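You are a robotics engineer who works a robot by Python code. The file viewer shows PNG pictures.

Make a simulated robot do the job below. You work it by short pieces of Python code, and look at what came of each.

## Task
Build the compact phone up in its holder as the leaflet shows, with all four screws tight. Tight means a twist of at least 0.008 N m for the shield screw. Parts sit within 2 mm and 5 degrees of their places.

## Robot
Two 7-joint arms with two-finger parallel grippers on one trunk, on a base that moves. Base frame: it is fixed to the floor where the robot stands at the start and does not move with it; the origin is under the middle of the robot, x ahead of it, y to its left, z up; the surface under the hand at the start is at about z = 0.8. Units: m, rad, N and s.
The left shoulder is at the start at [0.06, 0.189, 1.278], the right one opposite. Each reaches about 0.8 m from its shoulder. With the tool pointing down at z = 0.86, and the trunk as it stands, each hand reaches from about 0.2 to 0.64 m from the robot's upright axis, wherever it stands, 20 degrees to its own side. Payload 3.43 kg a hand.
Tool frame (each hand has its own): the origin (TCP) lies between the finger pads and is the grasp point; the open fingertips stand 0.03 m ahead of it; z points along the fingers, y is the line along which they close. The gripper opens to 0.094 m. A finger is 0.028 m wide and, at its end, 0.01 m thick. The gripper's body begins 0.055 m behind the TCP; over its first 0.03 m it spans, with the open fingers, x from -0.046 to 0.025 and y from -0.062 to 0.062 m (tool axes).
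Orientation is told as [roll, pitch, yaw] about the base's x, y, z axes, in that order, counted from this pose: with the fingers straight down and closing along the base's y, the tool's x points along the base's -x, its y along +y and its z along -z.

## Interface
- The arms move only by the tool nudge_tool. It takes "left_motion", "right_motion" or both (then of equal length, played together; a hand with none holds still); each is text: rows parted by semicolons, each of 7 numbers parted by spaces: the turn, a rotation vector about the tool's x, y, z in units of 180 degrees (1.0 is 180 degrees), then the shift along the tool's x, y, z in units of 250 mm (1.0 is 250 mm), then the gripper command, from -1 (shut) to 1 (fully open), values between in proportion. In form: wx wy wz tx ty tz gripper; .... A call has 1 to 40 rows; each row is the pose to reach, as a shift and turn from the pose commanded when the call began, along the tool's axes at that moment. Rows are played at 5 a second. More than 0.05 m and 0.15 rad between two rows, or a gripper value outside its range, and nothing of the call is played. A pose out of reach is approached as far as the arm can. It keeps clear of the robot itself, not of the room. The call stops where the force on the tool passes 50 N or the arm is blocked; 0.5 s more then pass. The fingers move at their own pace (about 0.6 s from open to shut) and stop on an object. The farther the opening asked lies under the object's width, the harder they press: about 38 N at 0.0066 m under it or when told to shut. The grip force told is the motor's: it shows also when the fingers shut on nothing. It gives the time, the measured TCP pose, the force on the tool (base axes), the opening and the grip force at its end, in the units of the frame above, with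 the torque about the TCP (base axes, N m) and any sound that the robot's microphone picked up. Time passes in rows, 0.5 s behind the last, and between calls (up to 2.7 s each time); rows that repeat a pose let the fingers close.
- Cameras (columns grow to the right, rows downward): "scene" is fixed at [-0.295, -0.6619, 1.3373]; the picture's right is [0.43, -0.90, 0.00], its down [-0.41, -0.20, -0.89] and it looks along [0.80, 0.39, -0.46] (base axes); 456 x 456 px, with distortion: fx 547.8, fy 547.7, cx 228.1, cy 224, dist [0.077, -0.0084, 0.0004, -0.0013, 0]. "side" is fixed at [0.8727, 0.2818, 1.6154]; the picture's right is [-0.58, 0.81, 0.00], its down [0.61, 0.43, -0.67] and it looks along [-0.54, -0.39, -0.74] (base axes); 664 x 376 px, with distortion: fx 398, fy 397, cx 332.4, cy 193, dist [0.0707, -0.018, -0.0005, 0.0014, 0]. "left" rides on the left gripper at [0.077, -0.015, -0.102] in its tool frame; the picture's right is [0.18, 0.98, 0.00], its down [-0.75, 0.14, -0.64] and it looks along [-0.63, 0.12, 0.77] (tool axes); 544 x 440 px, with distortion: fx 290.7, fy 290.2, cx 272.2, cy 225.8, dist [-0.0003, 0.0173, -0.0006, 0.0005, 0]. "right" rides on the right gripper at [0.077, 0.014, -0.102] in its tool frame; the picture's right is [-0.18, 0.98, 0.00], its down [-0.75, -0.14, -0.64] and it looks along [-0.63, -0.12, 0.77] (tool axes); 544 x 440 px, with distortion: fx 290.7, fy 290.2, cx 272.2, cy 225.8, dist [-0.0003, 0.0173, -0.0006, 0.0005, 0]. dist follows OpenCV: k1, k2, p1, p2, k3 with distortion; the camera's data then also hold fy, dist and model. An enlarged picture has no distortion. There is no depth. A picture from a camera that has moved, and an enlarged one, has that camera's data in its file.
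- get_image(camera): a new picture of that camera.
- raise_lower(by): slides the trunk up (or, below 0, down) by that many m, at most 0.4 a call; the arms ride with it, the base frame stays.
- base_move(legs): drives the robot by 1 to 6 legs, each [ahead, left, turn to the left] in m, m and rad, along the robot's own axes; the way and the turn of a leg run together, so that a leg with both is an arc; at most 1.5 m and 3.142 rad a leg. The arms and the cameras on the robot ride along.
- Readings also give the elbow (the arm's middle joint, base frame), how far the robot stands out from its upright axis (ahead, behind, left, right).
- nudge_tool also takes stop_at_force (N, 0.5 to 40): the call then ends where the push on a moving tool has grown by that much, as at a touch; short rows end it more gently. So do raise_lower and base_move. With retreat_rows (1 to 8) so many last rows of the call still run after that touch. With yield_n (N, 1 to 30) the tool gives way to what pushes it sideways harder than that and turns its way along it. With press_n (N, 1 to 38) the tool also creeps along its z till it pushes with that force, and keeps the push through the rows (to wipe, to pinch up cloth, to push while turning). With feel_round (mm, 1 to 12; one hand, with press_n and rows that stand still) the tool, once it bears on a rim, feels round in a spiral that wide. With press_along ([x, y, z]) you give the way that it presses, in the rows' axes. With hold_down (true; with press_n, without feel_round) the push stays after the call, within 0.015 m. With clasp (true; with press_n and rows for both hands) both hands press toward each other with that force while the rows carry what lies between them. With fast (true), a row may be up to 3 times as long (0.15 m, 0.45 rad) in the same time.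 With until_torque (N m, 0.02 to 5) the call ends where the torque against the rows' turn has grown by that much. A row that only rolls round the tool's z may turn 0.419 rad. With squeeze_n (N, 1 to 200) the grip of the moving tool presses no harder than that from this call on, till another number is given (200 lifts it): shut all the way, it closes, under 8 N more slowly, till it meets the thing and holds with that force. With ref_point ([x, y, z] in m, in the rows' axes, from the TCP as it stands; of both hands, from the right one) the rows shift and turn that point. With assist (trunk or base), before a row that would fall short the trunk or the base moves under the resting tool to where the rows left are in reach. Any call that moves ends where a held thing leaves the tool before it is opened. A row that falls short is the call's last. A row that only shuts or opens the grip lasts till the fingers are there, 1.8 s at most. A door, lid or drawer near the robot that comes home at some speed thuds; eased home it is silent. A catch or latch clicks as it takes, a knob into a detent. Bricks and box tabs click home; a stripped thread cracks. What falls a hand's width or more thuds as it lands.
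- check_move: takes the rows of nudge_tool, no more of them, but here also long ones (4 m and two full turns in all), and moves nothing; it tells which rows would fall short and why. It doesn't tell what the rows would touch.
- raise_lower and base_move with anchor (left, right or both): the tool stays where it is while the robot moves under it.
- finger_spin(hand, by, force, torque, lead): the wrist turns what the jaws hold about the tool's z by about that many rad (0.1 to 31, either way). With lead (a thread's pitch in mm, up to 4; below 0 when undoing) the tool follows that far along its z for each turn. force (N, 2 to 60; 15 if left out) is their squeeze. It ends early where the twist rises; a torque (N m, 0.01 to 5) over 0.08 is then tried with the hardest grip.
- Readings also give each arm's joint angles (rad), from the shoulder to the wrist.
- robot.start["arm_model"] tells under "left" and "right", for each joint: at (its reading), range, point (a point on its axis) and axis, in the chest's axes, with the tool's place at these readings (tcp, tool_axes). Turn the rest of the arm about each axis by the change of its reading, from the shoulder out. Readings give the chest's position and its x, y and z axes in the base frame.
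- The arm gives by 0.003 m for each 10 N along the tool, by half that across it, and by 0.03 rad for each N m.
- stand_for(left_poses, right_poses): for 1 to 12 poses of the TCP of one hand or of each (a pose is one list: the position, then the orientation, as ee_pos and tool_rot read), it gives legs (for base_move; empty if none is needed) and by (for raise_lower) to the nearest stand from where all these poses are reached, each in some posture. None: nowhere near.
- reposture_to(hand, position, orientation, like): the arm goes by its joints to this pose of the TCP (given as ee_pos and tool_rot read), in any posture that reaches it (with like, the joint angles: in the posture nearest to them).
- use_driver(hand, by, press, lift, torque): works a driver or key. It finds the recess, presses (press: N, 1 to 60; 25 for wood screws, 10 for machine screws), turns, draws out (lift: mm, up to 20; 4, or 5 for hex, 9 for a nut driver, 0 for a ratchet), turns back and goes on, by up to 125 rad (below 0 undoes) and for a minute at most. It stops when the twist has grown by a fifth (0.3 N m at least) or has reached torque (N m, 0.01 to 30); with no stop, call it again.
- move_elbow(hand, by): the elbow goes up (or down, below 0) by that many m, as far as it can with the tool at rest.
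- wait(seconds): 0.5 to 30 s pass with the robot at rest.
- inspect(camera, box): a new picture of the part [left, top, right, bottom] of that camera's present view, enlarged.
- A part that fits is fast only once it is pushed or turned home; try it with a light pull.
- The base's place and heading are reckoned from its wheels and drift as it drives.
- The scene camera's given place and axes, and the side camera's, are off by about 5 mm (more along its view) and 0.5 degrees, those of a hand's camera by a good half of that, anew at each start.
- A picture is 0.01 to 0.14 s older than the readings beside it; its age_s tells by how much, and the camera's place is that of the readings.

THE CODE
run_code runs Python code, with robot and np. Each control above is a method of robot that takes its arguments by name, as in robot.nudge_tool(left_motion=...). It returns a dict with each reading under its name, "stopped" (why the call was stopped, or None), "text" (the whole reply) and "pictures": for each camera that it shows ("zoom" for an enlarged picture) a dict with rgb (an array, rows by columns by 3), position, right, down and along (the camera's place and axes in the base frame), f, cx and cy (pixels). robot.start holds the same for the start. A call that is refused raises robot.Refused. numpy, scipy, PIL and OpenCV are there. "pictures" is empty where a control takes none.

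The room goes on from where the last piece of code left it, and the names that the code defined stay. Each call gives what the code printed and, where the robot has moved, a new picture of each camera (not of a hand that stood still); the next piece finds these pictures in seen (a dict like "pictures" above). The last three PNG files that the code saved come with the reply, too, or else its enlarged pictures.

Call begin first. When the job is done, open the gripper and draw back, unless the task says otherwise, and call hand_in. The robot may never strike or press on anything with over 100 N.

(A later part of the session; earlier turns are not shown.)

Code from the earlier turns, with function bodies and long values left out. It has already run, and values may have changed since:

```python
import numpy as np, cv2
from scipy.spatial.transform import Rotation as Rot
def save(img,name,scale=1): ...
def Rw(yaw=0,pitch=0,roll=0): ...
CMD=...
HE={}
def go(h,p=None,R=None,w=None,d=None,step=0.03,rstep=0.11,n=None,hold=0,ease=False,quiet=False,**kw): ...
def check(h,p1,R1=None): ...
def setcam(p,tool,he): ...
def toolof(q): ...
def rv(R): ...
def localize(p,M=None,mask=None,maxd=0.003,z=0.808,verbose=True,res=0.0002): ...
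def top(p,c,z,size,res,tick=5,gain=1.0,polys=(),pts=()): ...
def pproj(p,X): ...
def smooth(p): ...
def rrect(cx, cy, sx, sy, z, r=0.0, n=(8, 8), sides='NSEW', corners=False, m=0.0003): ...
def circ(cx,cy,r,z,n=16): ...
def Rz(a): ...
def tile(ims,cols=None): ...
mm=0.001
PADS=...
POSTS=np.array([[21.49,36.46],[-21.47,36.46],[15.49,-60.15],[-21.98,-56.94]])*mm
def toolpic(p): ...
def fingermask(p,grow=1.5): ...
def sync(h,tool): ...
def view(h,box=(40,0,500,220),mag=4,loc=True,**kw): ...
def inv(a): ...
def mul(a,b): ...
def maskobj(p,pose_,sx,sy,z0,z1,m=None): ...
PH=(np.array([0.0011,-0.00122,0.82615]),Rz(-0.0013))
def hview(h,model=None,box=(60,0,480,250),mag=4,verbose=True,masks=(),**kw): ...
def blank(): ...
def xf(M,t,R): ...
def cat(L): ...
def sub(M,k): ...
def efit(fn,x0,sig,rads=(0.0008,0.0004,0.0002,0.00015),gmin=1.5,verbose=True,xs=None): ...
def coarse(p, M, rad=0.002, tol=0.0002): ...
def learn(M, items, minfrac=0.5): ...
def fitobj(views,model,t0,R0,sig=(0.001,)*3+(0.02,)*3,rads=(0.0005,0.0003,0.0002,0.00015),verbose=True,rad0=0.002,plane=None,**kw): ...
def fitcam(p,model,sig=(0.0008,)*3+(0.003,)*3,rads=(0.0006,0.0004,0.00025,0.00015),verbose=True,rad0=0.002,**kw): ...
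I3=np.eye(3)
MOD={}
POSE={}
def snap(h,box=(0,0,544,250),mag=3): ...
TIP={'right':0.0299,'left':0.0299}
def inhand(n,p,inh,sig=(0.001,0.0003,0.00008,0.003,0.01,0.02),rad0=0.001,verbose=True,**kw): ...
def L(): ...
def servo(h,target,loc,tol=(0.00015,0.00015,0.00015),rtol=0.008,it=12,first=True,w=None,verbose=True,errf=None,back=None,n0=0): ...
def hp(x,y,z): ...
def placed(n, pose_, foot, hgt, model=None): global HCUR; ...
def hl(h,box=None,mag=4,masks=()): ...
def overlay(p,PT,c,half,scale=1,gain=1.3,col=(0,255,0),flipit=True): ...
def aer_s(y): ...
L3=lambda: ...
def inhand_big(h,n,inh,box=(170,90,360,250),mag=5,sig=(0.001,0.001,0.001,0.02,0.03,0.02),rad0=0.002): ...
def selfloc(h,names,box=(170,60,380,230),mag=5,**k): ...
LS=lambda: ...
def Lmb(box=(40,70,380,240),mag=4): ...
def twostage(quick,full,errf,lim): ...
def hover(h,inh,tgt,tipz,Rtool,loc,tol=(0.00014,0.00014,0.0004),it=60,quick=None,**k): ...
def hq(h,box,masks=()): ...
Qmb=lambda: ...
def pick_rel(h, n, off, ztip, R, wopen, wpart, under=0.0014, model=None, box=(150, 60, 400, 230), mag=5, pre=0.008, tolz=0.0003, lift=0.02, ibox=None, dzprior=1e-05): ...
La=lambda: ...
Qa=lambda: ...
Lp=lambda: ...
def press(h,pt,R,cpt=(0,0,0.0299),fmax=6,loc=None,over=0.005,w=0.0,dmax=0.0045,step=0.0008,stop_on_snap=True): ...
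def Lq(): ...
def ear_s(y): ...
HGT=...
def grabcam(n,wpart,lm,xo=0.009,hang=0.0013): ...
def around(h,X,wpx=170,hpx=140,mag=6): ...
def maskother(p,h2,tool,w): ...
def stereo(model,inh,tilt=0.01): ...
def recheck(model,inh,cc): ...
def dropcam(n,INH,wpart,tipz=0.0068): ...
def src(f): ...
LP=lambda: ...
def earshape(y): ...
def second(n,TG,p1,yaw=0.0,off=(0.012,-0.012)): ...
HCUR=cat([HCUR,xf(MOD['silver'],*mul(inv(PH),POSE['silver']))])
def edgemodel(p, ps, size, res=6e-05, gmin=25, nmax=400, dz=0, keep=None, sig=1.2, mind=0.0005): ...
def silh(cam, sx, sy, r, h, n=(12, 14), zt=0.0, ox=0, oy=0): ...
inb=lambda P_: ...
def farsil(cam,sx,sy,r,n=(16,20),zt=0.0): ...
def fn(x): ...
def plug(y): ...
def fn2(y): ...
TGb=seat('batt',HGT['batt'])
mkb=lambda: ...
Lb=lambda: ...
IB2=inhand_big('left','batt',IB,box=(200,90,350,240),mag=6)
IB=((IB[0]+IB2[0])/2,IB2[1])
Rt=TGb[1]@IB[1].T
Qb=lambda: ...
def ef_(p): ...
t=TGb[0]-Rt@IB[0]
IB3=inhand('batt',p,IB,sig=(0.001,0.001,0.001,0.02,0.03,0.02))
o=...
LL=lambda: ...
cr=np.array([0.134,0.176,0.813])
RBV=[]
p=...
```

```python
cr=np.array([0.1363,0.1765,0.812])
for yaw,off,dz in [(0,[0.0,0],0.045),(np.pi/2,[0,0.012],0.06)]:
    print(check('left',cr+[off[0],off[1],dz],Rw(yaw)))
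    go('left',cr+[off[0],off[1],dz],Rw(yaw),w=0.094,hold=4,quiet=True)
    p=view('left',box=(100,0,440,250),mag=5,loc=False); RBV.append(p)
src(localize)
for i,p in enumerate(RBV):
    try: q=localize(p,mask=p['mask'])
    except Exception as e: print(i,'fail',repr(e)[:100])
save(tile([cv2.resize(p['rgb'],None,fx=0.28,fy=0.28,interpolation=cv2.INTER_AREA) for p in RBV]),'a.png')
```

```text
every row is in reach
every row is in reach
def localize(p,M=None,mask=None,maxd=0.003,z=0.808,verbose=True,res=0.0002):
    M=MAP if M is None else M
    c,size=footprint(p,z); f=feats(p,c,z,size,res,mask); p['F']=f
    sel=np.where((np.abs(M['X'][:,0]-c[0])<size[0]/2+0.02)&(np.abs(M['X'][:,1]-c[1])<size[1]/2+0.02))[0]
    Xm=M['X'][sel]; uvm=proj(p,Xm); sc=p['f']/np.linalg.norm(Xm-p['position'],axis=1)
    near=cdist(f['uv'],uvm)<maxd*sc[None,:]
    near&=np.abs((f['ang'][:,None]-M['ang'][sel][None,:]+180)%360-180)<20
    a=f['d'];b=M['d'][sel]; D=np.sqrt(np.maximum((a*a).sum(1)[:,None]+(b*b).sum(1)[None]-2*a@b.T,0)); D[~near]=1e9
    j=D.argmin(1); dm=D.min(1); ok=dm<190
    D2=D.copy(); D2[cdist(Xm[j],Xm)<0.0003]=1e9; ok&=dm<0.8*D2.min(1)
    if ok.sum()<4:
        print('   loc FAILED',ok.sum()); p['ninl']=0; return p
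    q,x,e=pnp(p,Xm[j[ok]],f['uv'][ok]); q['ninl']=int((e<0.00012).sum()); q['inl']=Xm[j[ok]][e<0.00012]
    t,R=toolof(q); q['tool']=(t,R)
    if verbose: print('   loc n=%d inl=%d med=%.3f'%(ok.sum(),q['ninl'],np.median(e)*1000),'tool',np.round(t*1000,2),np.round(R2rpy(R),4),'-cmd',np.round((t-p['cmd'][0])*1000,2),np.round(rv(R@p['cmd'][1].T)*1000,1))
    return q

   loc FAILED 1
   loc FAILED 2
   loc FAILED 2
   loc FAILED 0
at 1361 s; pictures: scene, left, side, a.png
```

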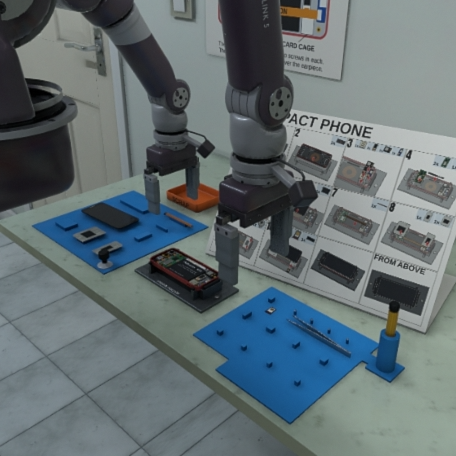

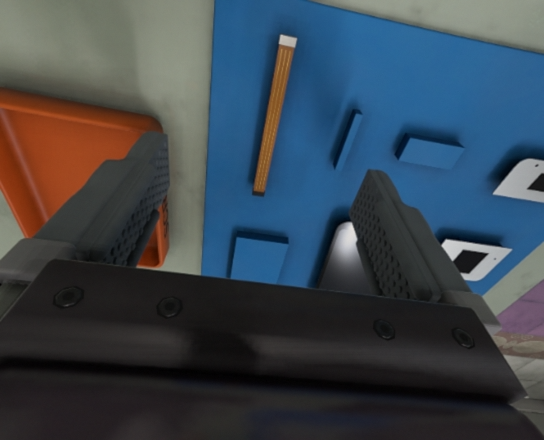

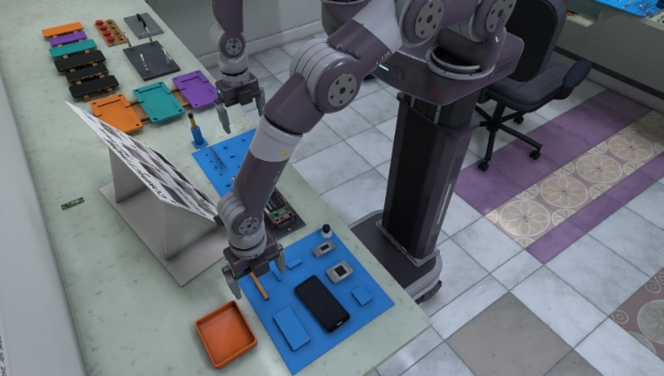

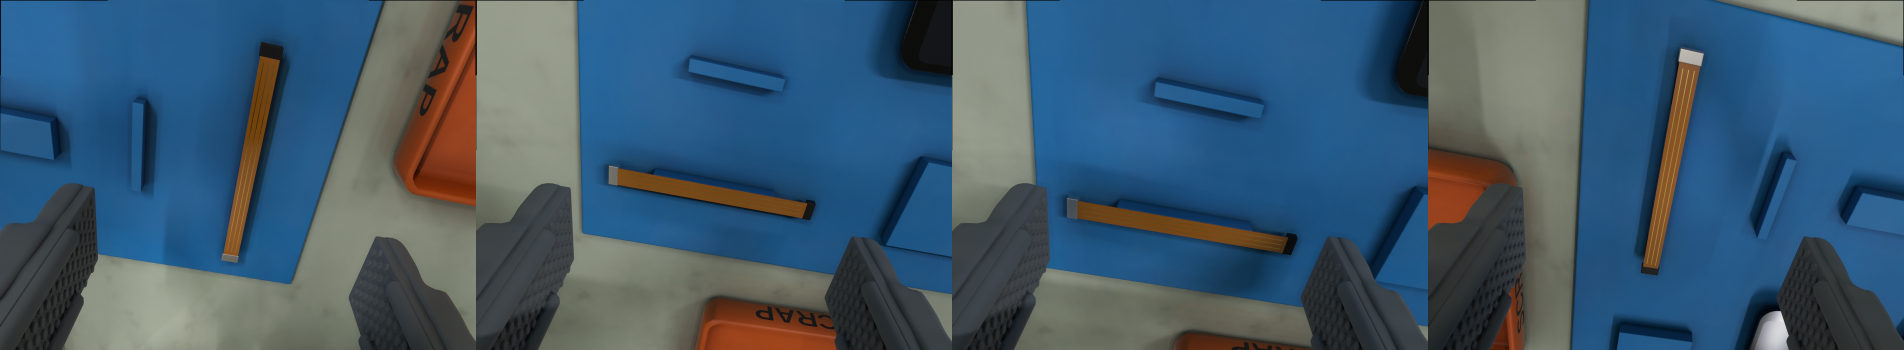

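```python
P_=HCUR[0]*1000
for c in [(-10.5,28.4),(-10.5,-56.5)]:
    k=(np.abs(P_[:,0]-c[0])<5)&(np.abs(P_[:,1]-c[1])<2.6)&(np.abs(P_[:,2]-1.1)<0.3); Q=P_[k]; T_=HCUR[1][k]
    hx=np.abs(T_[:,0])>0.9
    print(c,'Y edges',np.unique(np.round(Q[hx,1],1)),'X edges',np.unique(np.round(Q[~hx,0],1)),np.round(Q[:,2].mean(),2))
def ribshape(y,far=None):
    L,pw,pl,sw,zs,ls,ll=y
    out=[rrect(0,s*L/2,pw,pl,0,0,(6,4)) for s in (1,-1)]
    out.append(rrect(0,0,sw,L-pl-0.002,zs,0,(2,30),'NS'))
    return cat(out)
y0=np.array([84.7,7.8,3.7,7.0,-0.1,2,77.6])
for v in RBV: smooth(v)
pr0=(np.array([0.1363,0.1767,0.8125]),I3)
RB2=[]
for v in RBV:
    d,_=coarse(v,xf(ribshape(y0*mm),*pr0),0.002); print(np.round(d*1000,2)); q=dict(v); q['position']=v['position']-d; RB2.append((v,v['position']-q['position']))
def fn(x):
    M=xf(ribshape(x[4:11]*mm),x[:3],Rz(x[3])); out=[]
    for i,(v,d) in enumerate(RB2):
        c=x[11+6*i:17+6*i]; t,R=toolof(v); out.append((setcam(v,(t+c[:3],Rot.from_rotvec(c[3:]).as_matrix()@R),HE['left']),M))
    return out
x0=np.r_[pr0[0],0,y0,np.zeros(24)]; xs=x0.copy()
for i,(v,d) in enumerate(RB2): xs[11+6*i:14+6*i]=-d
x=efit(fn,x0,np.r_[0.002,0.002,0.002,0.01,0.5,0.3,0.3,0.3,0.3,0.1,0.1,np.tile([0.0005]*3+[0.001]*3,4)],rads=(0.0006,0.0004,0.0002,0.00015),xs=xs)
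print(np.round(x[:3]*1000,2),x[3],np.round(x[4:11],2),np.round(efit.sd[:11]*np.r_[[1000]*4,[1]*7],2)); print(np.round(x[11:].reshape(4,6)*1000,2))
VV=fn(x); xr=x
save(np.vstack([tile([overlay(v,M,x[:3]+[0,s*0.042,0],0.007,380/(0.014*v['f']/pproj(v,np.array([x[:3]+[0,s*0.042,0]]))[1][0]),gain=1.6)[:375,:375] for v,M in VV]) for s in (1,-1)]),'a.png')
```

```text
(-10.5, 28.4) Y edges [26.4 30.5] X edges [-14.4  -6.3] 1.07
(-10.5, -56.5) Y edges [-58.4 -54.4] X edges [-14.5  -6.5] 1.22
[ 0.19  0.06 -0.02]
[0.11 0.06 0.1 ]
[ 0.1  -0.82 -0.05]
[0.12 0.09 0.05]
   efit vis 400 found 400 inl 366 med 0.015
[136.42 176.55 812.38] -0.0015171853865730324 [84.86  7.85  3.69  7.13  0.07  2.   77.6 ] [0.28 0.25 0.57 0.53 0.28 0.03 0.02 0.02 0.02 0.1  0.1 ]
[[-0.12 -0.21  0.02  0.56 -0.02 -1.1 ]
 [ 0.28 -0.2  -0.52 -0.28  0.61  0.57]
 [-0.16  0.71  0.45  0.34  0.74  0.39]
 [-0.02 -0.29  0.06 -1.27  0.18  0.16]]
at 1361 s; pictures: a.png
```

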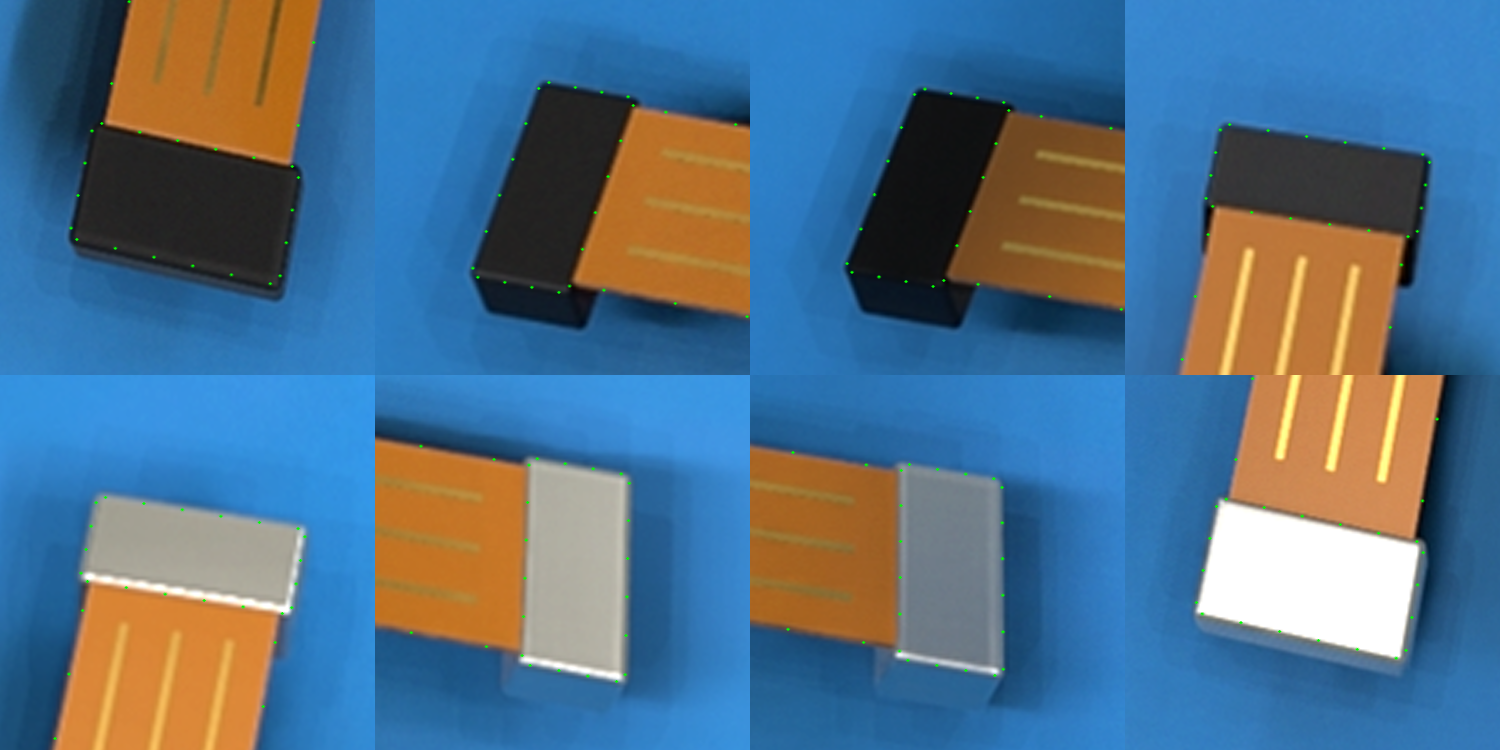

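```python
pr=(xr[:3],Rz(xr[3])); POSE['rib']=pr
MOD['rib']=learn(ribshape(xr[4:11]*mm),[(v,pr) for v,M in VV],0.5); print(len(MOD['rib'][0]))
go('left',d=[0,0,0.02],quiet=True)
go('left',pr[0]+[0,0,0.08],Rw(-np.pi/2),quiet=True)
IR=pick_rel('left','rib',(0,0),-0.0019,Rw(-np.pi/2),0.024,0.0071,under=0.0012,box=(220,50,350,260),mag=6,dzprior=0.0003)
q=inhand_big.q; save(overlay(toolpic(q),xf(MOD['rib'],*IR),IR[0]+[0.02,0,0],0.035,1.1,gain=1.6),'a.png')
print(np.round(rv(IR[1]@Rw(-np.pi/2))*1000,1))
```

```text
100
   seen [ 0.32  0.19 -0.37] 0.0014 91/100
   servo True n=4 [[0.42, 0.1, 0.23], ['again', -0.19, -0.4, -0.07]] turn [ 2.9 -1.  -1.2] fit 0.81 41s
   known [ 0.32  0.17 28.03]
L t=1379 cmd [136.74 176.74 840.11] [-0.    -0.    -1.571] rd-cmd [-1.6 -1.4 -1.7] F [0.9 0.2 0.2] w=6.9 gf=4.1  
   in hand [-0.11  0.06 30.73] [  5.3 -10.7   3.5] 44/62
[  6.3 -13.5   2.3]
at 1381 s; pictures: scene, left, side, a.png
```

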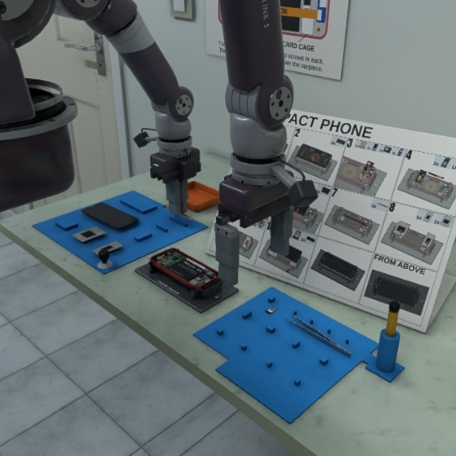

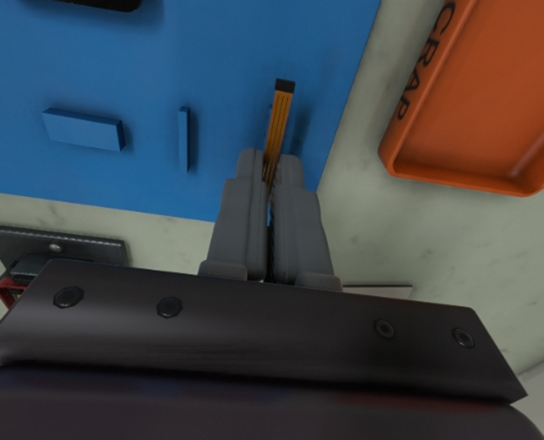

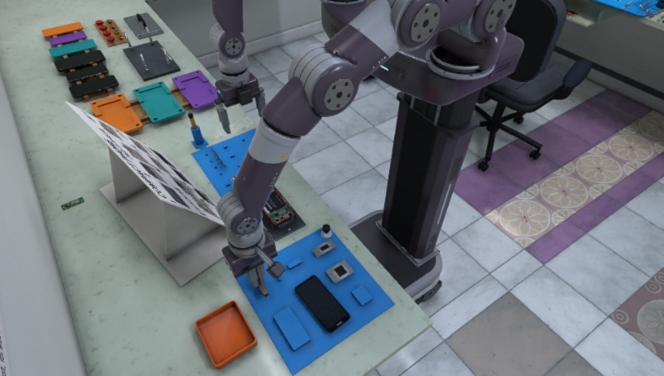

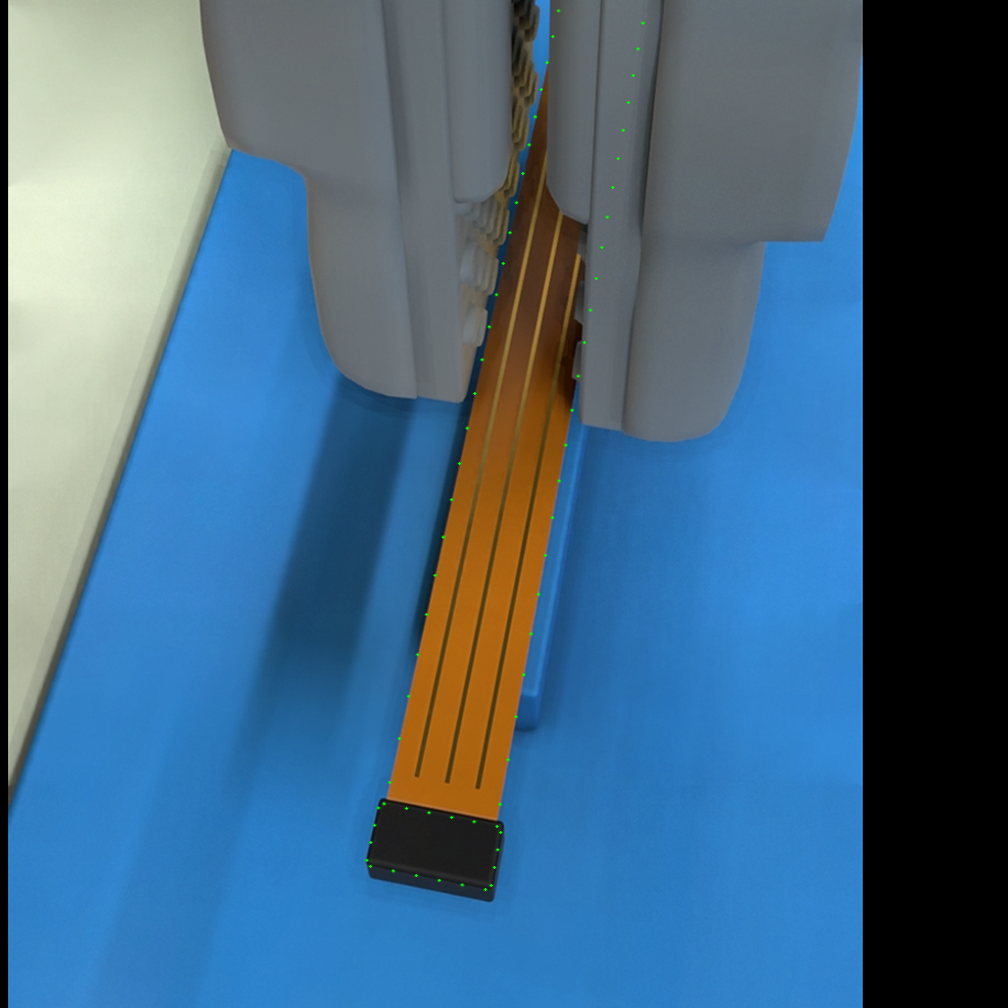

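```python
go('left',d=[0,0,0.04],quiet=True)
go('left',[0.04,0.12,0.90],quiet=True,step=0.025)
IR=(np.array([0.0003,0.0,0.028]),Rw(-np.pi/2).T)
TGr=mul(PH,(np.array([-0.0105,-0.0140,0.0045]),I3)); Rt=TGr[1]@IR[1].T
go('left',TGr[0]-Rt@IR[0]+[0,0,0.04],Rt,quiet=True,step=0.025)
go('left',TGr[0]-Rt@IR[0]+[0,0,0.012],Rt,quiet=True,step=0.012,hold=4)
mkr=lambda:[(mul(CMD['left'],IR),0.011,0.092,-0.004,0.0005)]
Lr=lambda:hview('left',HCUR,box=(170,20,380,220),mag=5,verbose=False,masks=mkr(),rad0=0.003)
pl=Lr(); print(pl['q_fit'],np.round((pl['tool'][0]-CMD['left'][0])*1000,2)); sync('left',pl['tool'])
print(check('right',[-0.01,-0.155,0.965],Rw(np.pi/2)))
go('right',[-0.01,-0.155,0.965],Rw(np.pi/2),quiet=True,hold=4)
X=mul(pl['tool'],IR)[0]
pr_=snap('right',around('right',X+[0,-0.03,0],170,130),6); pr_['mask']=fingermask(pr_); maskother(pr_,'left',pl['tool'],pl['w']); m0=pr_['mask'].copy()
maskobj(pr_,mul(pl['tool'],IR),0.011,0.092,-0.004,0.0005); pr_=fitcam(pr_,xf(HCUR,*PH),rad0=0.004); pr_['mask']=m0; pl['mask']=fingermask(pl,-0.3)
o=fitobj([pr_,pl],MOD['rib'],*mul(pl['tool'],IR),sig=(0.001,0.001,0.002,0.03,0.01,0.01),rads=(0.0008,0.0005,0.0003,0.0002,0.00015),rad0=0.001,verbose=False)
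i=mul(inv(pl['tool']),o); print('stereo in hand',np.round(i[0]*1000,2),'turn',np.round(rv(i[1]@IR[1].T)*1000,1),'%d/%d'%(efit.inl,efit.n))
save(tile([overlay(pl,xf(MOD['rib'],*o),o[0]+[0,0.028,0],0.025,1.3,gain=1.7),overlay(pr_,xf(MOD['rib'],*o),o[0]+[0,-0.028,0],0.025,2,gain=1.7)]),'a.png')
```

```text
0.6866141732283465 [-0.87 -0.08 -1.24]
every row is in reach
   cam inl 380/526 tool [ -10.66 -156.15  963.96] [-0.0022 -0.0018  1.5753] -cmd [-0.66 -1.15 -1.04] [ 1.8 -2.2  4.5]
stereo in hand [ 0.36 -0.1  29.24] turn [10.2 17.4 -1.4] 58/84
at 1389 s; pictures: scene, right, left, side, a.png
```

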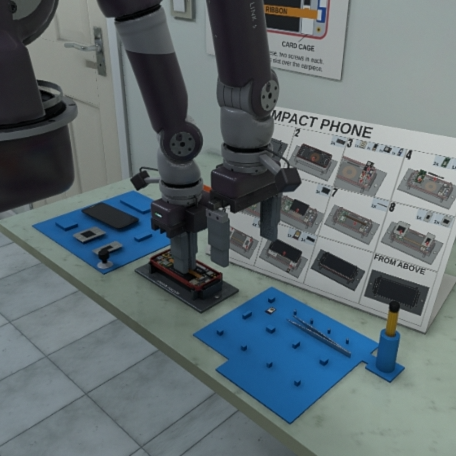

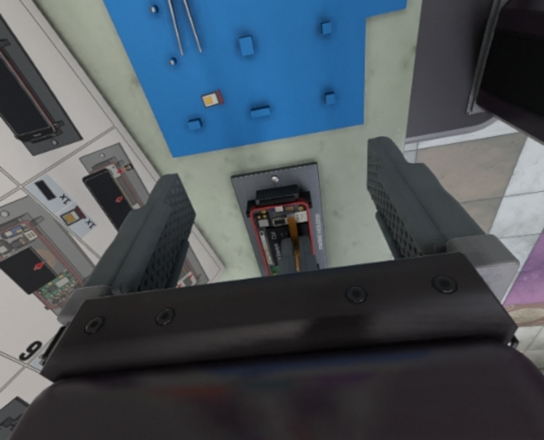

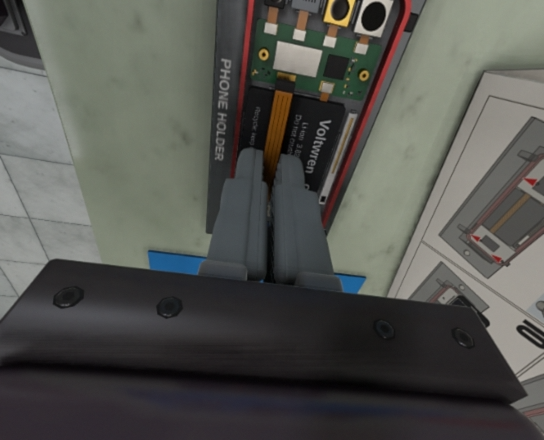

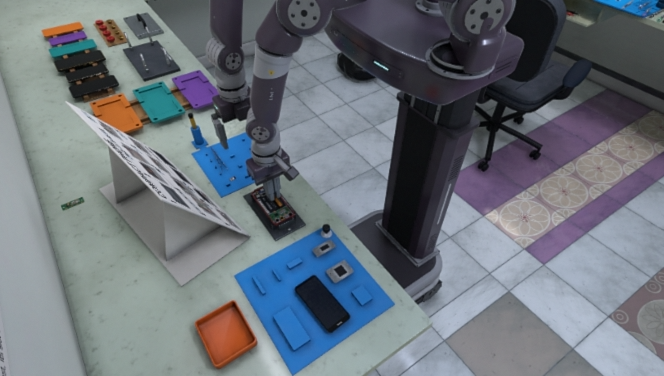

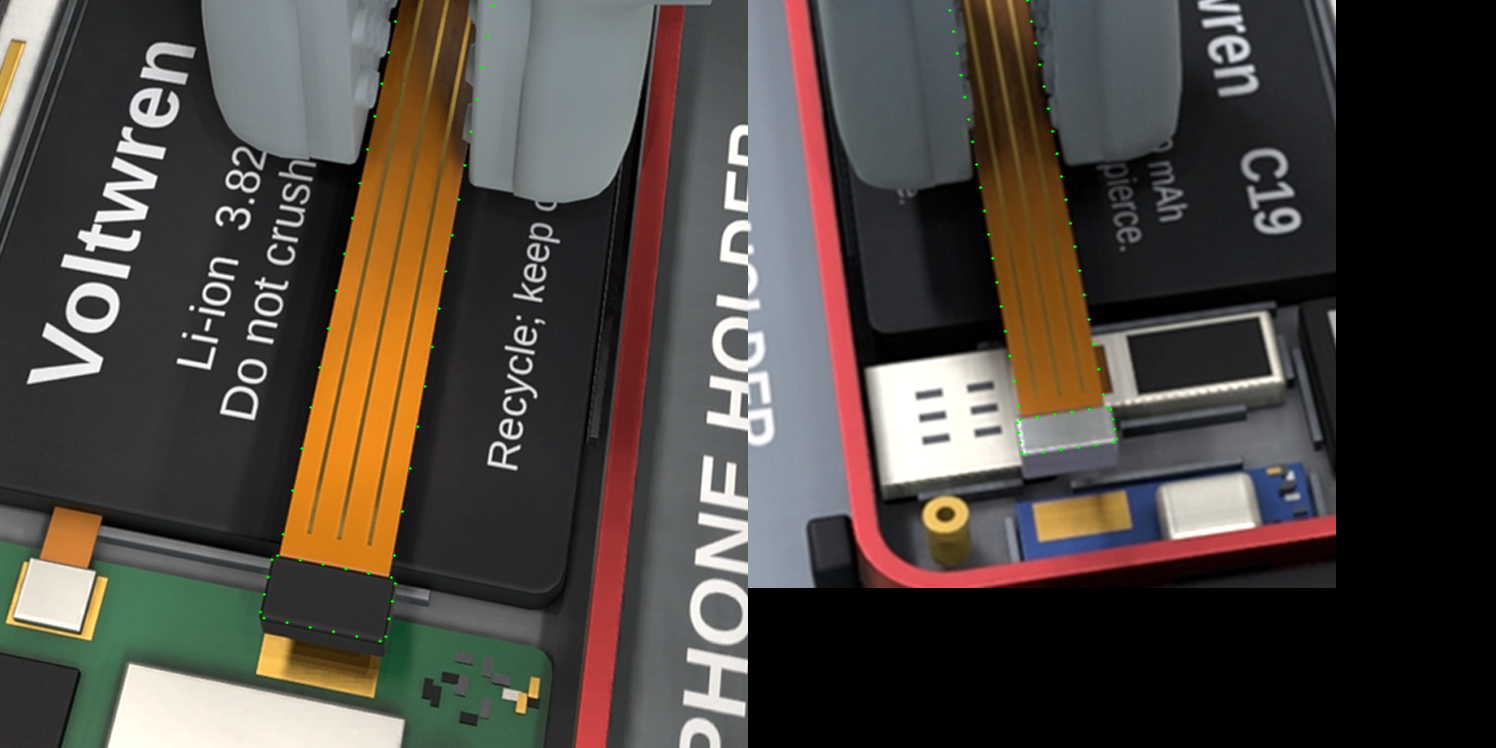

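```python
IR=(np.array([0.00034,-0.00005,0.0291]),IR[1])
Qr=lambda:hq('left',(190,20,370,200),mkr())
p=hover('left',IR,TGr,0.008,Rt,Lr,tol=(0.0005,)*3,it=3)
p=hover('left',IR,TGr,0.0053,Rt,Lr,tol=(0.00018,0.00018,0.0004),quick=Qr,n0=1,rtol=0.005)
p['mask']=fingermask(p,-0.3); i=inhand('rib',p,(IR[0],Rot.from_rotvec([0,0.017,0]).as_matrix()@IR[1]),sig=(0.001,0.001,0.00005,0.01,0.001,0.01))
if p['ok'] and np.abs(i[0]-IR[0]).max()<0.0003:
    go('left',w=0.0108,n=1,hold=2); sync('left',p['tool'])
    go('left',d=[0,0,0.01],quiet=True); go('left',d=[0,0,0.015],w=0.06,hold=4,quiet=True)
    pl=hview('left',HCUR,box=(170,20,380,260),mag=5,verbose=False,masks=[(TGr,0.011,0.092,-0.004,0.0005)],rad0=0.003); sync('left',pl['tool']); pl['mask']=fingermask(pl)
    pr_=snap('right',around('right',TGr[0]+[0,-0.03,0],170,130),6); pr_['mask']=fingermask(pr_); maskother(pr_,'left',pl['tool'],pl['w']); m0=pr_['mask'].copy()
    maskobj(pr_,TGr,0.011,0.092,-0.004,0.0005); pr_=fitcam(pr_,xf(HCUR,*PH),rad0=0.004); pr_['mask']=m0
    o=fitobj([pl,pr_],MOD['rib'],*TGr,sig=(0.001,0.001,0.001,0.03,0.03,0.03),rad0=0.0015,verbose=False); rel=mul(inv(TGr),o)
    print('off seat',np.round(rel[0]*1000,2),'turn',np.round(rv(rel[1])*1000,1),'fit %d/%d'%(efit.inl,efit.n),'cam %.2f'%pl['q_fit'])
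    save(tile([overlay(pl,xf(MOD['rib'],*o),o[0]+[0,0.028,0],0.025,1.3,gain=1.7),overlay(pr_,xf(MOD['rib'],*o),o[0]+[0,-0.028,0],0.025,2,gain=1.7)]),'a.png')
else: blank()
```

```text
servo True n=2 [[-0.22, 0.32, 0.04], ['again', -0.19, 0.3, 0.03]] turn [7.3 2.  0.4] fit 0.68 24s
   servo True n=6 [[0.07, 0.47, -0.24], ['again', 0.16, 0.03, 0.11]] turn [ 2.8 -1.9  0.4] fit 0.69 67s
   in hand [ 0.39 -0.14 29.1 ] [ 3.2 -0.  -0.4] 38/47
L t=1403 cmd [ -9.37 -15.55 861.45] [ 0.     0.    -1.572] rd-cmd [-1.2 -0.5  0.2] F [-0.1  0.  -0. ] w=10.8 gf=0.2  
   cam inl 365/553 tool [ -10.6  -156.03  964.05] [-0.0014 -0.0007  1.5748] -cmd [-0.6  -1.03 -0.95] [ 0.7 -1.4  4. ]
off seat [ 0.22 -0.22 -0.17] turn [ 0.5  4.  -1.2] fit 110/150 cam 0.76
at 1405 s; pictures: scene, left, side, a.png
```

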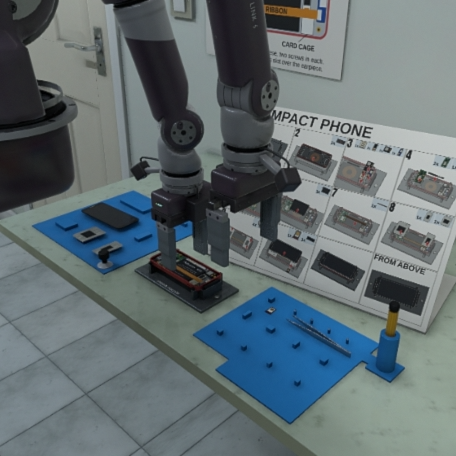

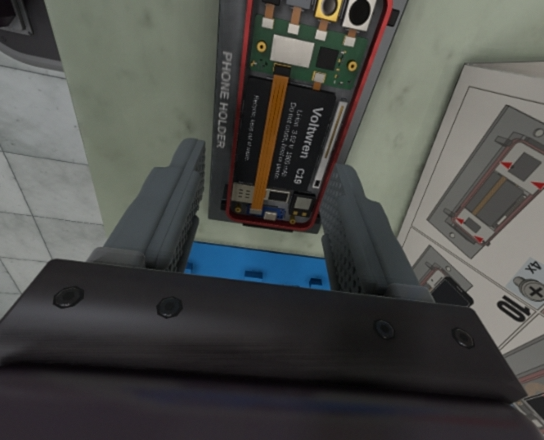

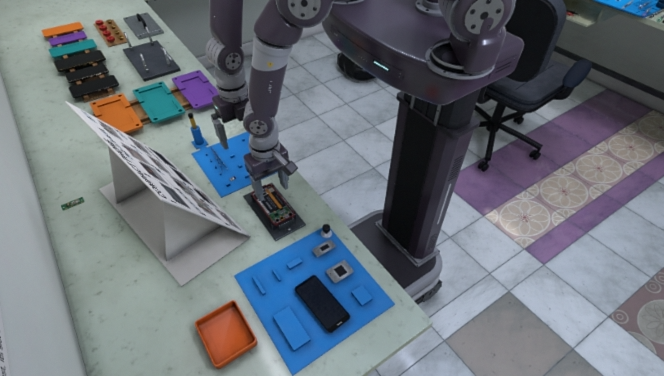

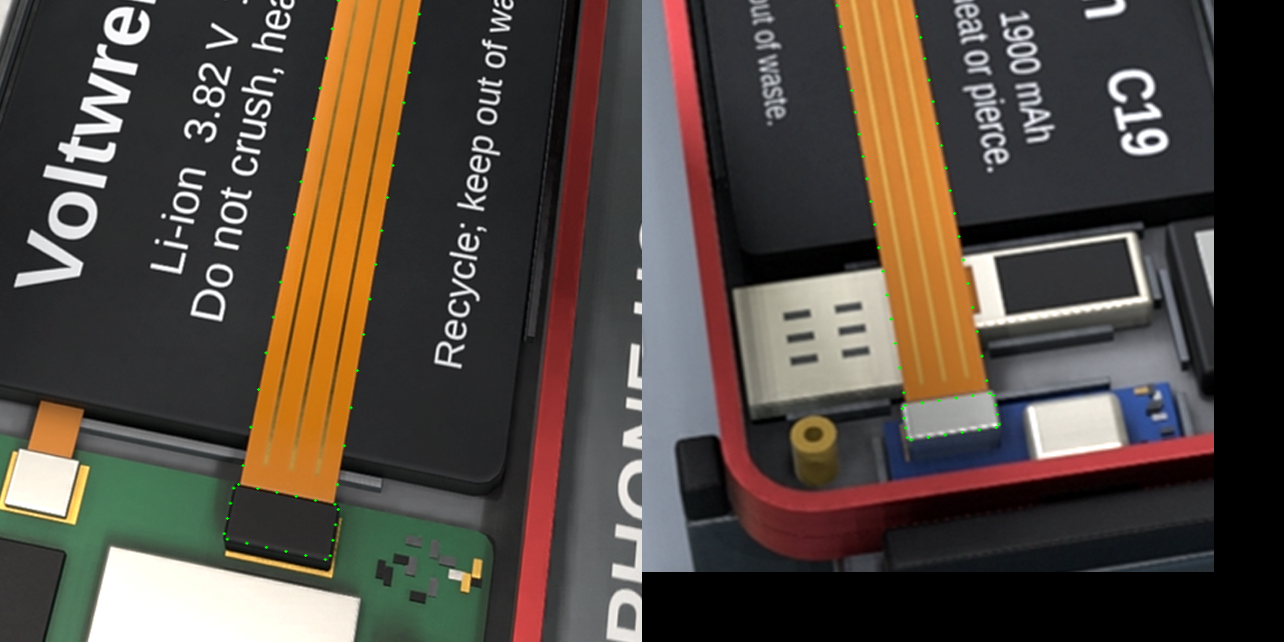

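```python
POSE['rib']=o
go('right',[-0.04,-0.22,0.97],quiet=True)
placed('rib',o,(-10.5,-14,7.8,88.6),0.0048,MOD['rib'])
Ra=PH[1]@Rw(-np.pi/2,-0.14); Rb=PH[1]@Rw(-np.pi/2,0.14)
print(np.round(Ra@np.array([0.0135,0,0.03])*1000,1),np.round(Ra@np.array([-0.0135,0,0.03])*1000,1))
assert (Ra@np.array([0.0135,0,0.03]))[2]<(Ra@np.array([-0.0135,0,0.03]))[2]
hd,p=press('left',(-9,29.0,4.2),Ra,cpt=(0.0135,0,0.030),loc=LL,fmax=6)
go('left',d=[0,0,0.008],quiet=True)
hd,p=press('left',(-9,-57.0,4.2),Rb,cpt=(-0.0135,0,0.030),loc=LL,fmax=6)
blank()
```

```text
[  0.    9.2 -31.6] [ -0.  -17.6 -27.8]
L t=1415 cmd [ -7.87  18.61 861.34] [-0.    -0.14  -1.572] rd-cmd [-1.3 -1.2  0.1] F [-0.2  0.1  2.2] w=0.0 gf=24.1  | heard: snap
   cam inl 321/710 tool [ -7.84  18.04 862.23] [-0.0024 -0.1463 -1.5764] -cmd [ 0.03 -0.57  0.89] [-6.3  2.4 -4.7]
   pressed [-0.0, -0.2, 2.1] contact at [-9.   28.23  4.43] fit 0.45 heard ['heard: snap']
   pressed [-0.1, 0.5, 2.2, 5.6, 5.6, 8.3] contact at [ -8.92 -56.79   4.22] fit 0.86 heard []
at 1427 s; pictures: scene, right, left, side, z.png
```

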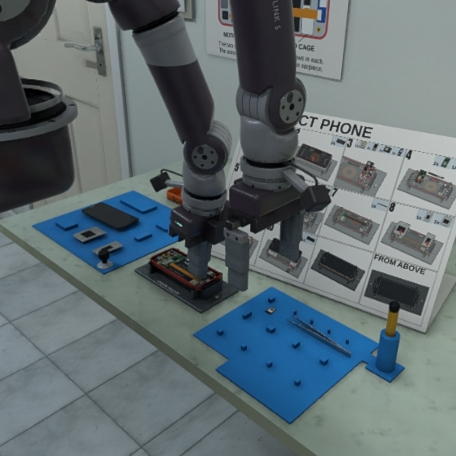

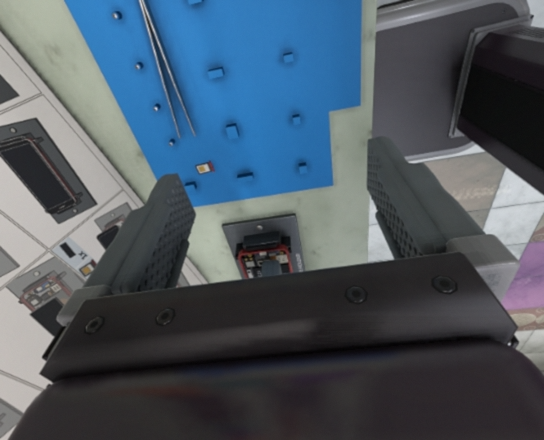

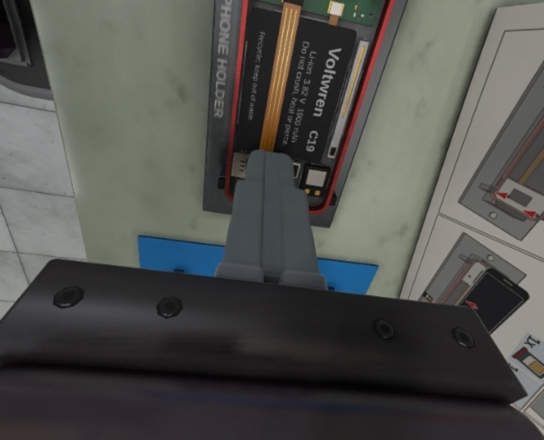

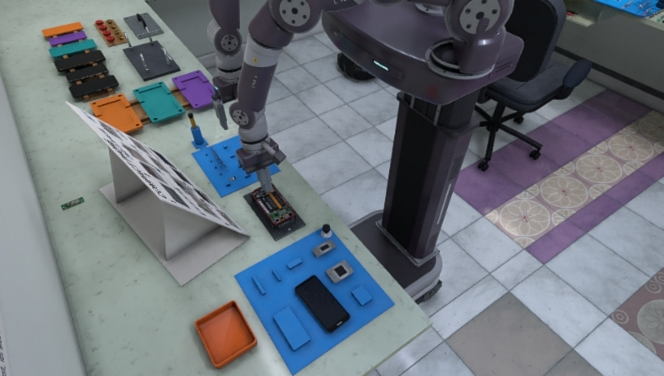

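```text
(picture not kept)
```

```python
go('left',d=[0,0,0.07],quiet=True)
go('left',[-0.02,0.15,0.93],Rw(-np.pi/2),w=0.094,quiet=True)
SV=[]
for c,yaw,dz in [((-0.034,0.235),-np.pi/2,0.065),((-0.030,0.25),0,0.06),((-0.034,0.265),np.pi/2,0.06),((-0.034,0.205),np.pi/2,0.075),((-0.030,0.18),0,0.075),((-0.034,0.165),-np.pi/2,0.08)]:
    go('left',[c[0],c[1],0.812+dz],Rw(yaw),hold=4,quiet=True)
    p=view('left',box=(120,0,430,250),mag=5); SV.append(p)
save(tile([top(p,[-0.034,0.25],0.8115,(0.064,0.05),0.0001,gain=1.0) for p in SV[:3]]),'a.png')
save(tile([top(p,[-0.034,0.175],0.8115,(0.064,0.05),0.0001,gain=1.0) for p in SV[3:]]),'b.png')
```

```text
loc n=19 inl=12 med=0.031 tool [-32.78 236.04 877.53] [ 0.0073  0.0058 -1.5735] -cmd [1.22 1.04 0.53] [ 5.8 -7.3 -2.8]
   loc n=10 inl=7 med=0.055 tool [-29.85 250.91 871.95] [ 0.0084  0.0029 -0.0003] -cmd [ 0.15  0.91 -0.05] [ 8.4  2.9 -0.4]
   loc n=4 inl=2 med=0.119 tool [-34.94 267.71 867.12] [-0.0055 -0.0041  1.5751] -cmd [-0.94  2.71 -4.88] [ 4.1 -5.5  4.2]
   loc n=16 inl=12 med=0.015 tool [-34.16 205.07 886.74] [-0.0014 -0.0037  1.5689] -cmd [-0.16  0.07 -0.26] [ 3.7 -1.4 -1.9]
   loc n=11 inl=9 med=0.040 tool [-29.79 180.38 885.91] [0.0058 0.0034 0.0001] -cmd [ 0.21  0.38 -1.09] [5.8 3.4 0.1]
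   loc n=10 inl=10 med=0.009 tool [-34.23 165.79 891.14] [-0.0042  0.0056 -1.5702] -cmd [-0.23  0.79 -0.86] [5.6 4.2 0.6]
at 1450 s; pictures: scene, left, side, a.png, b.png
```

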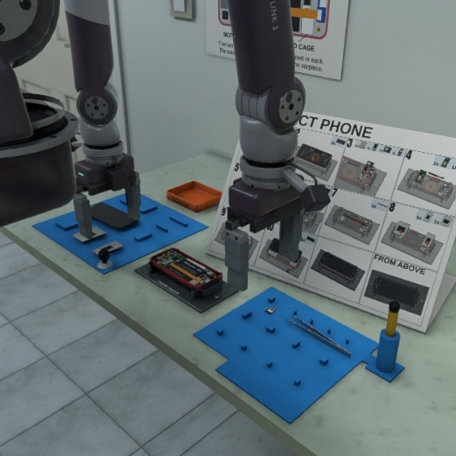

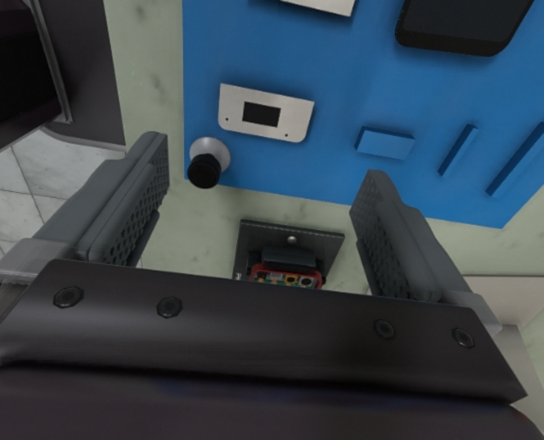

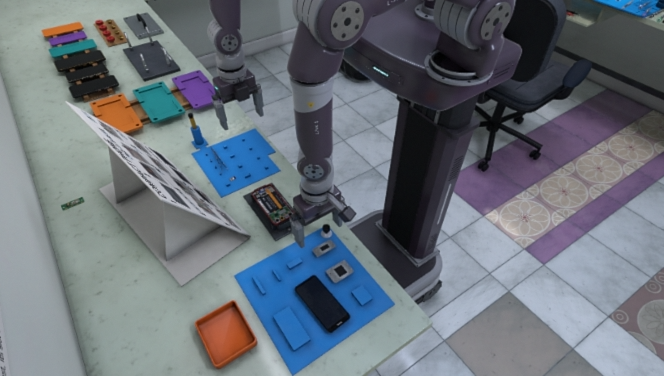

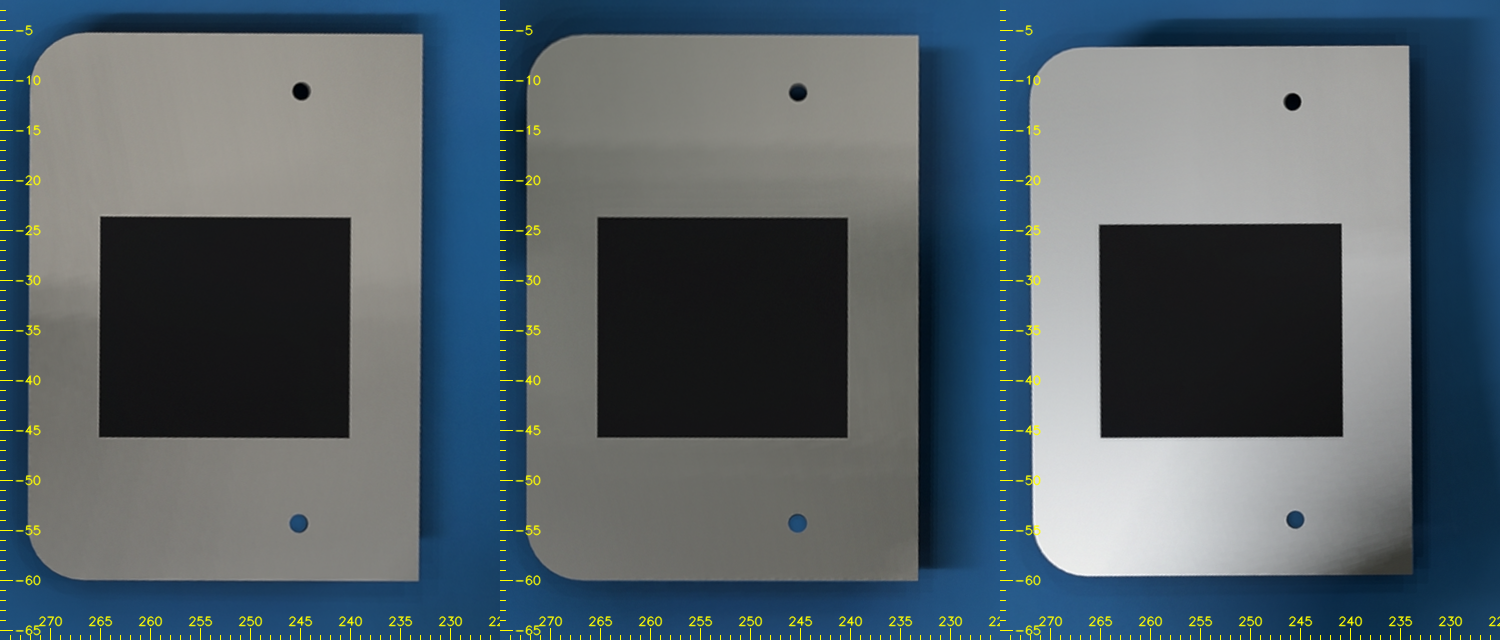

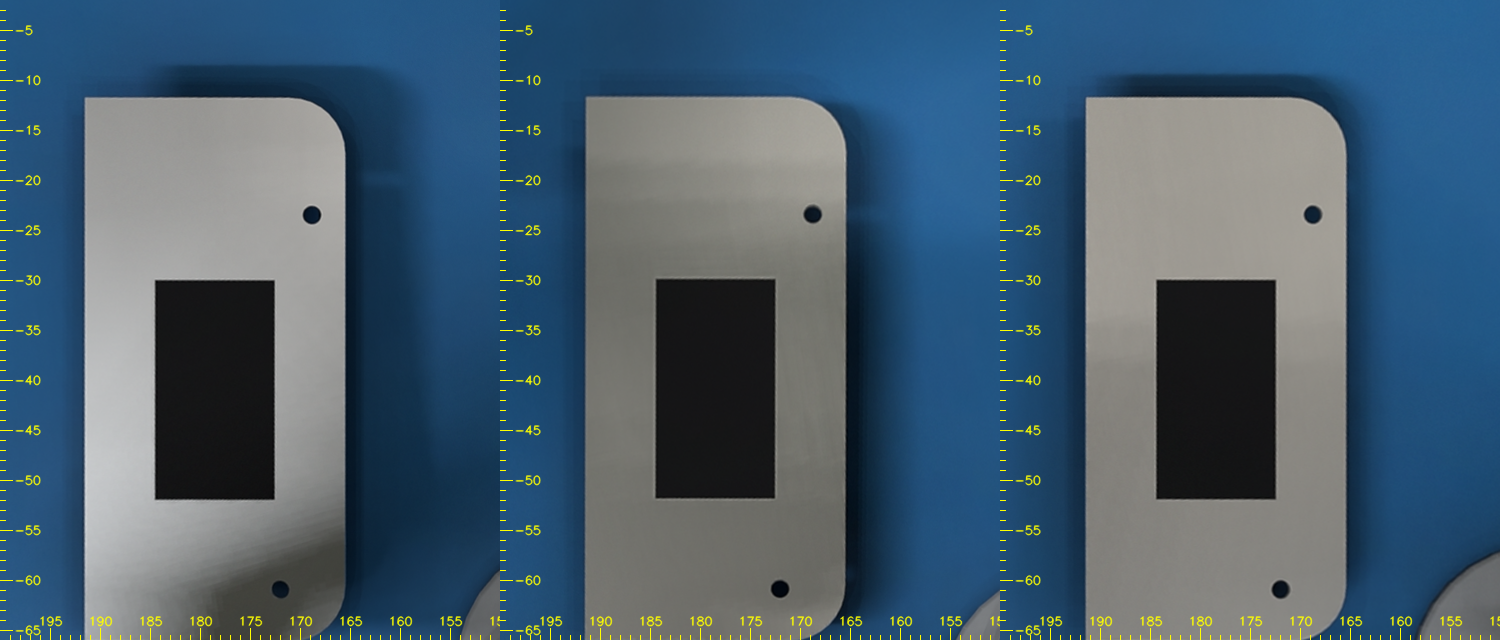

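```python
print(POSTS)
def bundle(views,shape,y0,ysig,ps,cam='left',csig=(0.0007,0.0015),rads=(0.0008,0.0005,0.0003,0.0002,0.00015),c0=0.003):
    n=len(views); k=len(y0); y0=np.array(y0,float)
    for v in views: smooth(v)
    base=[setcam(v,(v['cmd'][0],v['rd'][1]),HE[v['cam']]) for v in views]
    def fn(x):
        M=xf(shape(x[4:4+k]*mm),x[:3],Rz(x[3])); out=[]
        for i,v in enumerate(base):
            c=x[4+k+6*i:10+k+6*i]; t,R=toolof(v); out.append((setcam(v,(t+c[:3],Rot.from_rotvec(c[3:]).as_matrix()@R),HE[v['cam']]),M))
        return out
    x0=np.r_[ps[0],rv(ps[1])[2],y0,np.zeros(6*n)]; xs=x0.copy()
    for i,v in enumerate(base): xs[4+k+6*i:7+k+6*i]=-coarse(v,xf(shape(y0*mm),*ps),c0)[0]
    x=efit(fn,x0,np.r_[0.002,0.002,0.002,0.02,np.ones(k)*ysig,np.tile([csig[0]]*3+[csig[1]]*3,n)],rads=rads,xs=xs)
    print('pose',np.round(x[:3]*1000,2),round(x[3],4),'dims',np.round(x[4:4+k],2)); print(np.round(x[4+k:].reshape(n,6)*1000,2))
    return (x[:3],Rz(x[3])),x[4:4+k],[v for v,M in fn(x)]
def shshape(y):
    W,L,h1x,h1y,h2x,h2y,hr,bx,by,bw,bl=y
    return cat([rrect(0,0,W,L,0,0.006,(14,8)),circ(h1x,h1y,hr,0,10),circ(h2x,h2y,hr,0,10),rrect(bx,by,bw,bl,0.00002,0,(10,10))])
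sg=np.array([0.3,0.3,0.02,0.3,0.02,0.3,0.1,0.4,0.4,0.3,0.3])
psL,dL,VL=bundle(SV[:3],shshape,[54.6,39.1,21.5,-7.5,-21.5,-7.5,0.9,-2,0,22,25],sg,(np.array([-0.0327,0.2527,0.8118]),I3))
psS,dS,VS=bundle(SV[3:],shshape,[54.6,26,15.5,-9.7,-22,-6.5,0.9,-2,0,22,12],sg,(np.array([-0.039,0.1785,0.8118]),I3))
save(tile([overlay(v,xf(shshape(dL*mm),*psL),psL[0],0.034,0.62,gain=1) for v in VL]),'a.png')
save(tile([overlay(v,xf(shshape(dS*mm),*psS),psS[0],0.034,0.7,gain=1) for v in VS]),'b.png')
```

```text
[[ 0.0215  0.0365]
 [-0.0215  0.0365]
 [ 0.0155 -0.0602]
 [-0.022  -0.0569]]
   efit vis 303 found 303 inl 294 med 0.006
pose [-33.42 251.76 812.02] -0.0016 dims [ 54.44  39.07  21.52  -7.54 -21.49  -7.49   0.89  -2.     0.    21.88  24.88]
[[ 1.05  0.17  0.19 -0.92  0.    0.31]
 [-0.31  0.08 -0.11  0.17 -0.52  0.87]
 [-0.66 -0.13 -0.11 -0.84  1.35 -1.28]]
   efit vis 312 found 312 inl 309 med 0.006
pose [-38.82 178.1  812.14] -0.001 dims [ 54.5   26.12  15.49  -9.69 -22.01  -6.5    0.84  -2.01   0.01  21.9   11.9 ]
[[ 0.02 -0.4   0.42 -1.26  1.34  0.17]
 [ 0.17 -0.02 -0.32  0.11  0.29  0.23]
 [-0.21  0.47 -0.15 -0.36  0.4  -0.37]]
at 1450 s; pictures: a.png, b.png
```

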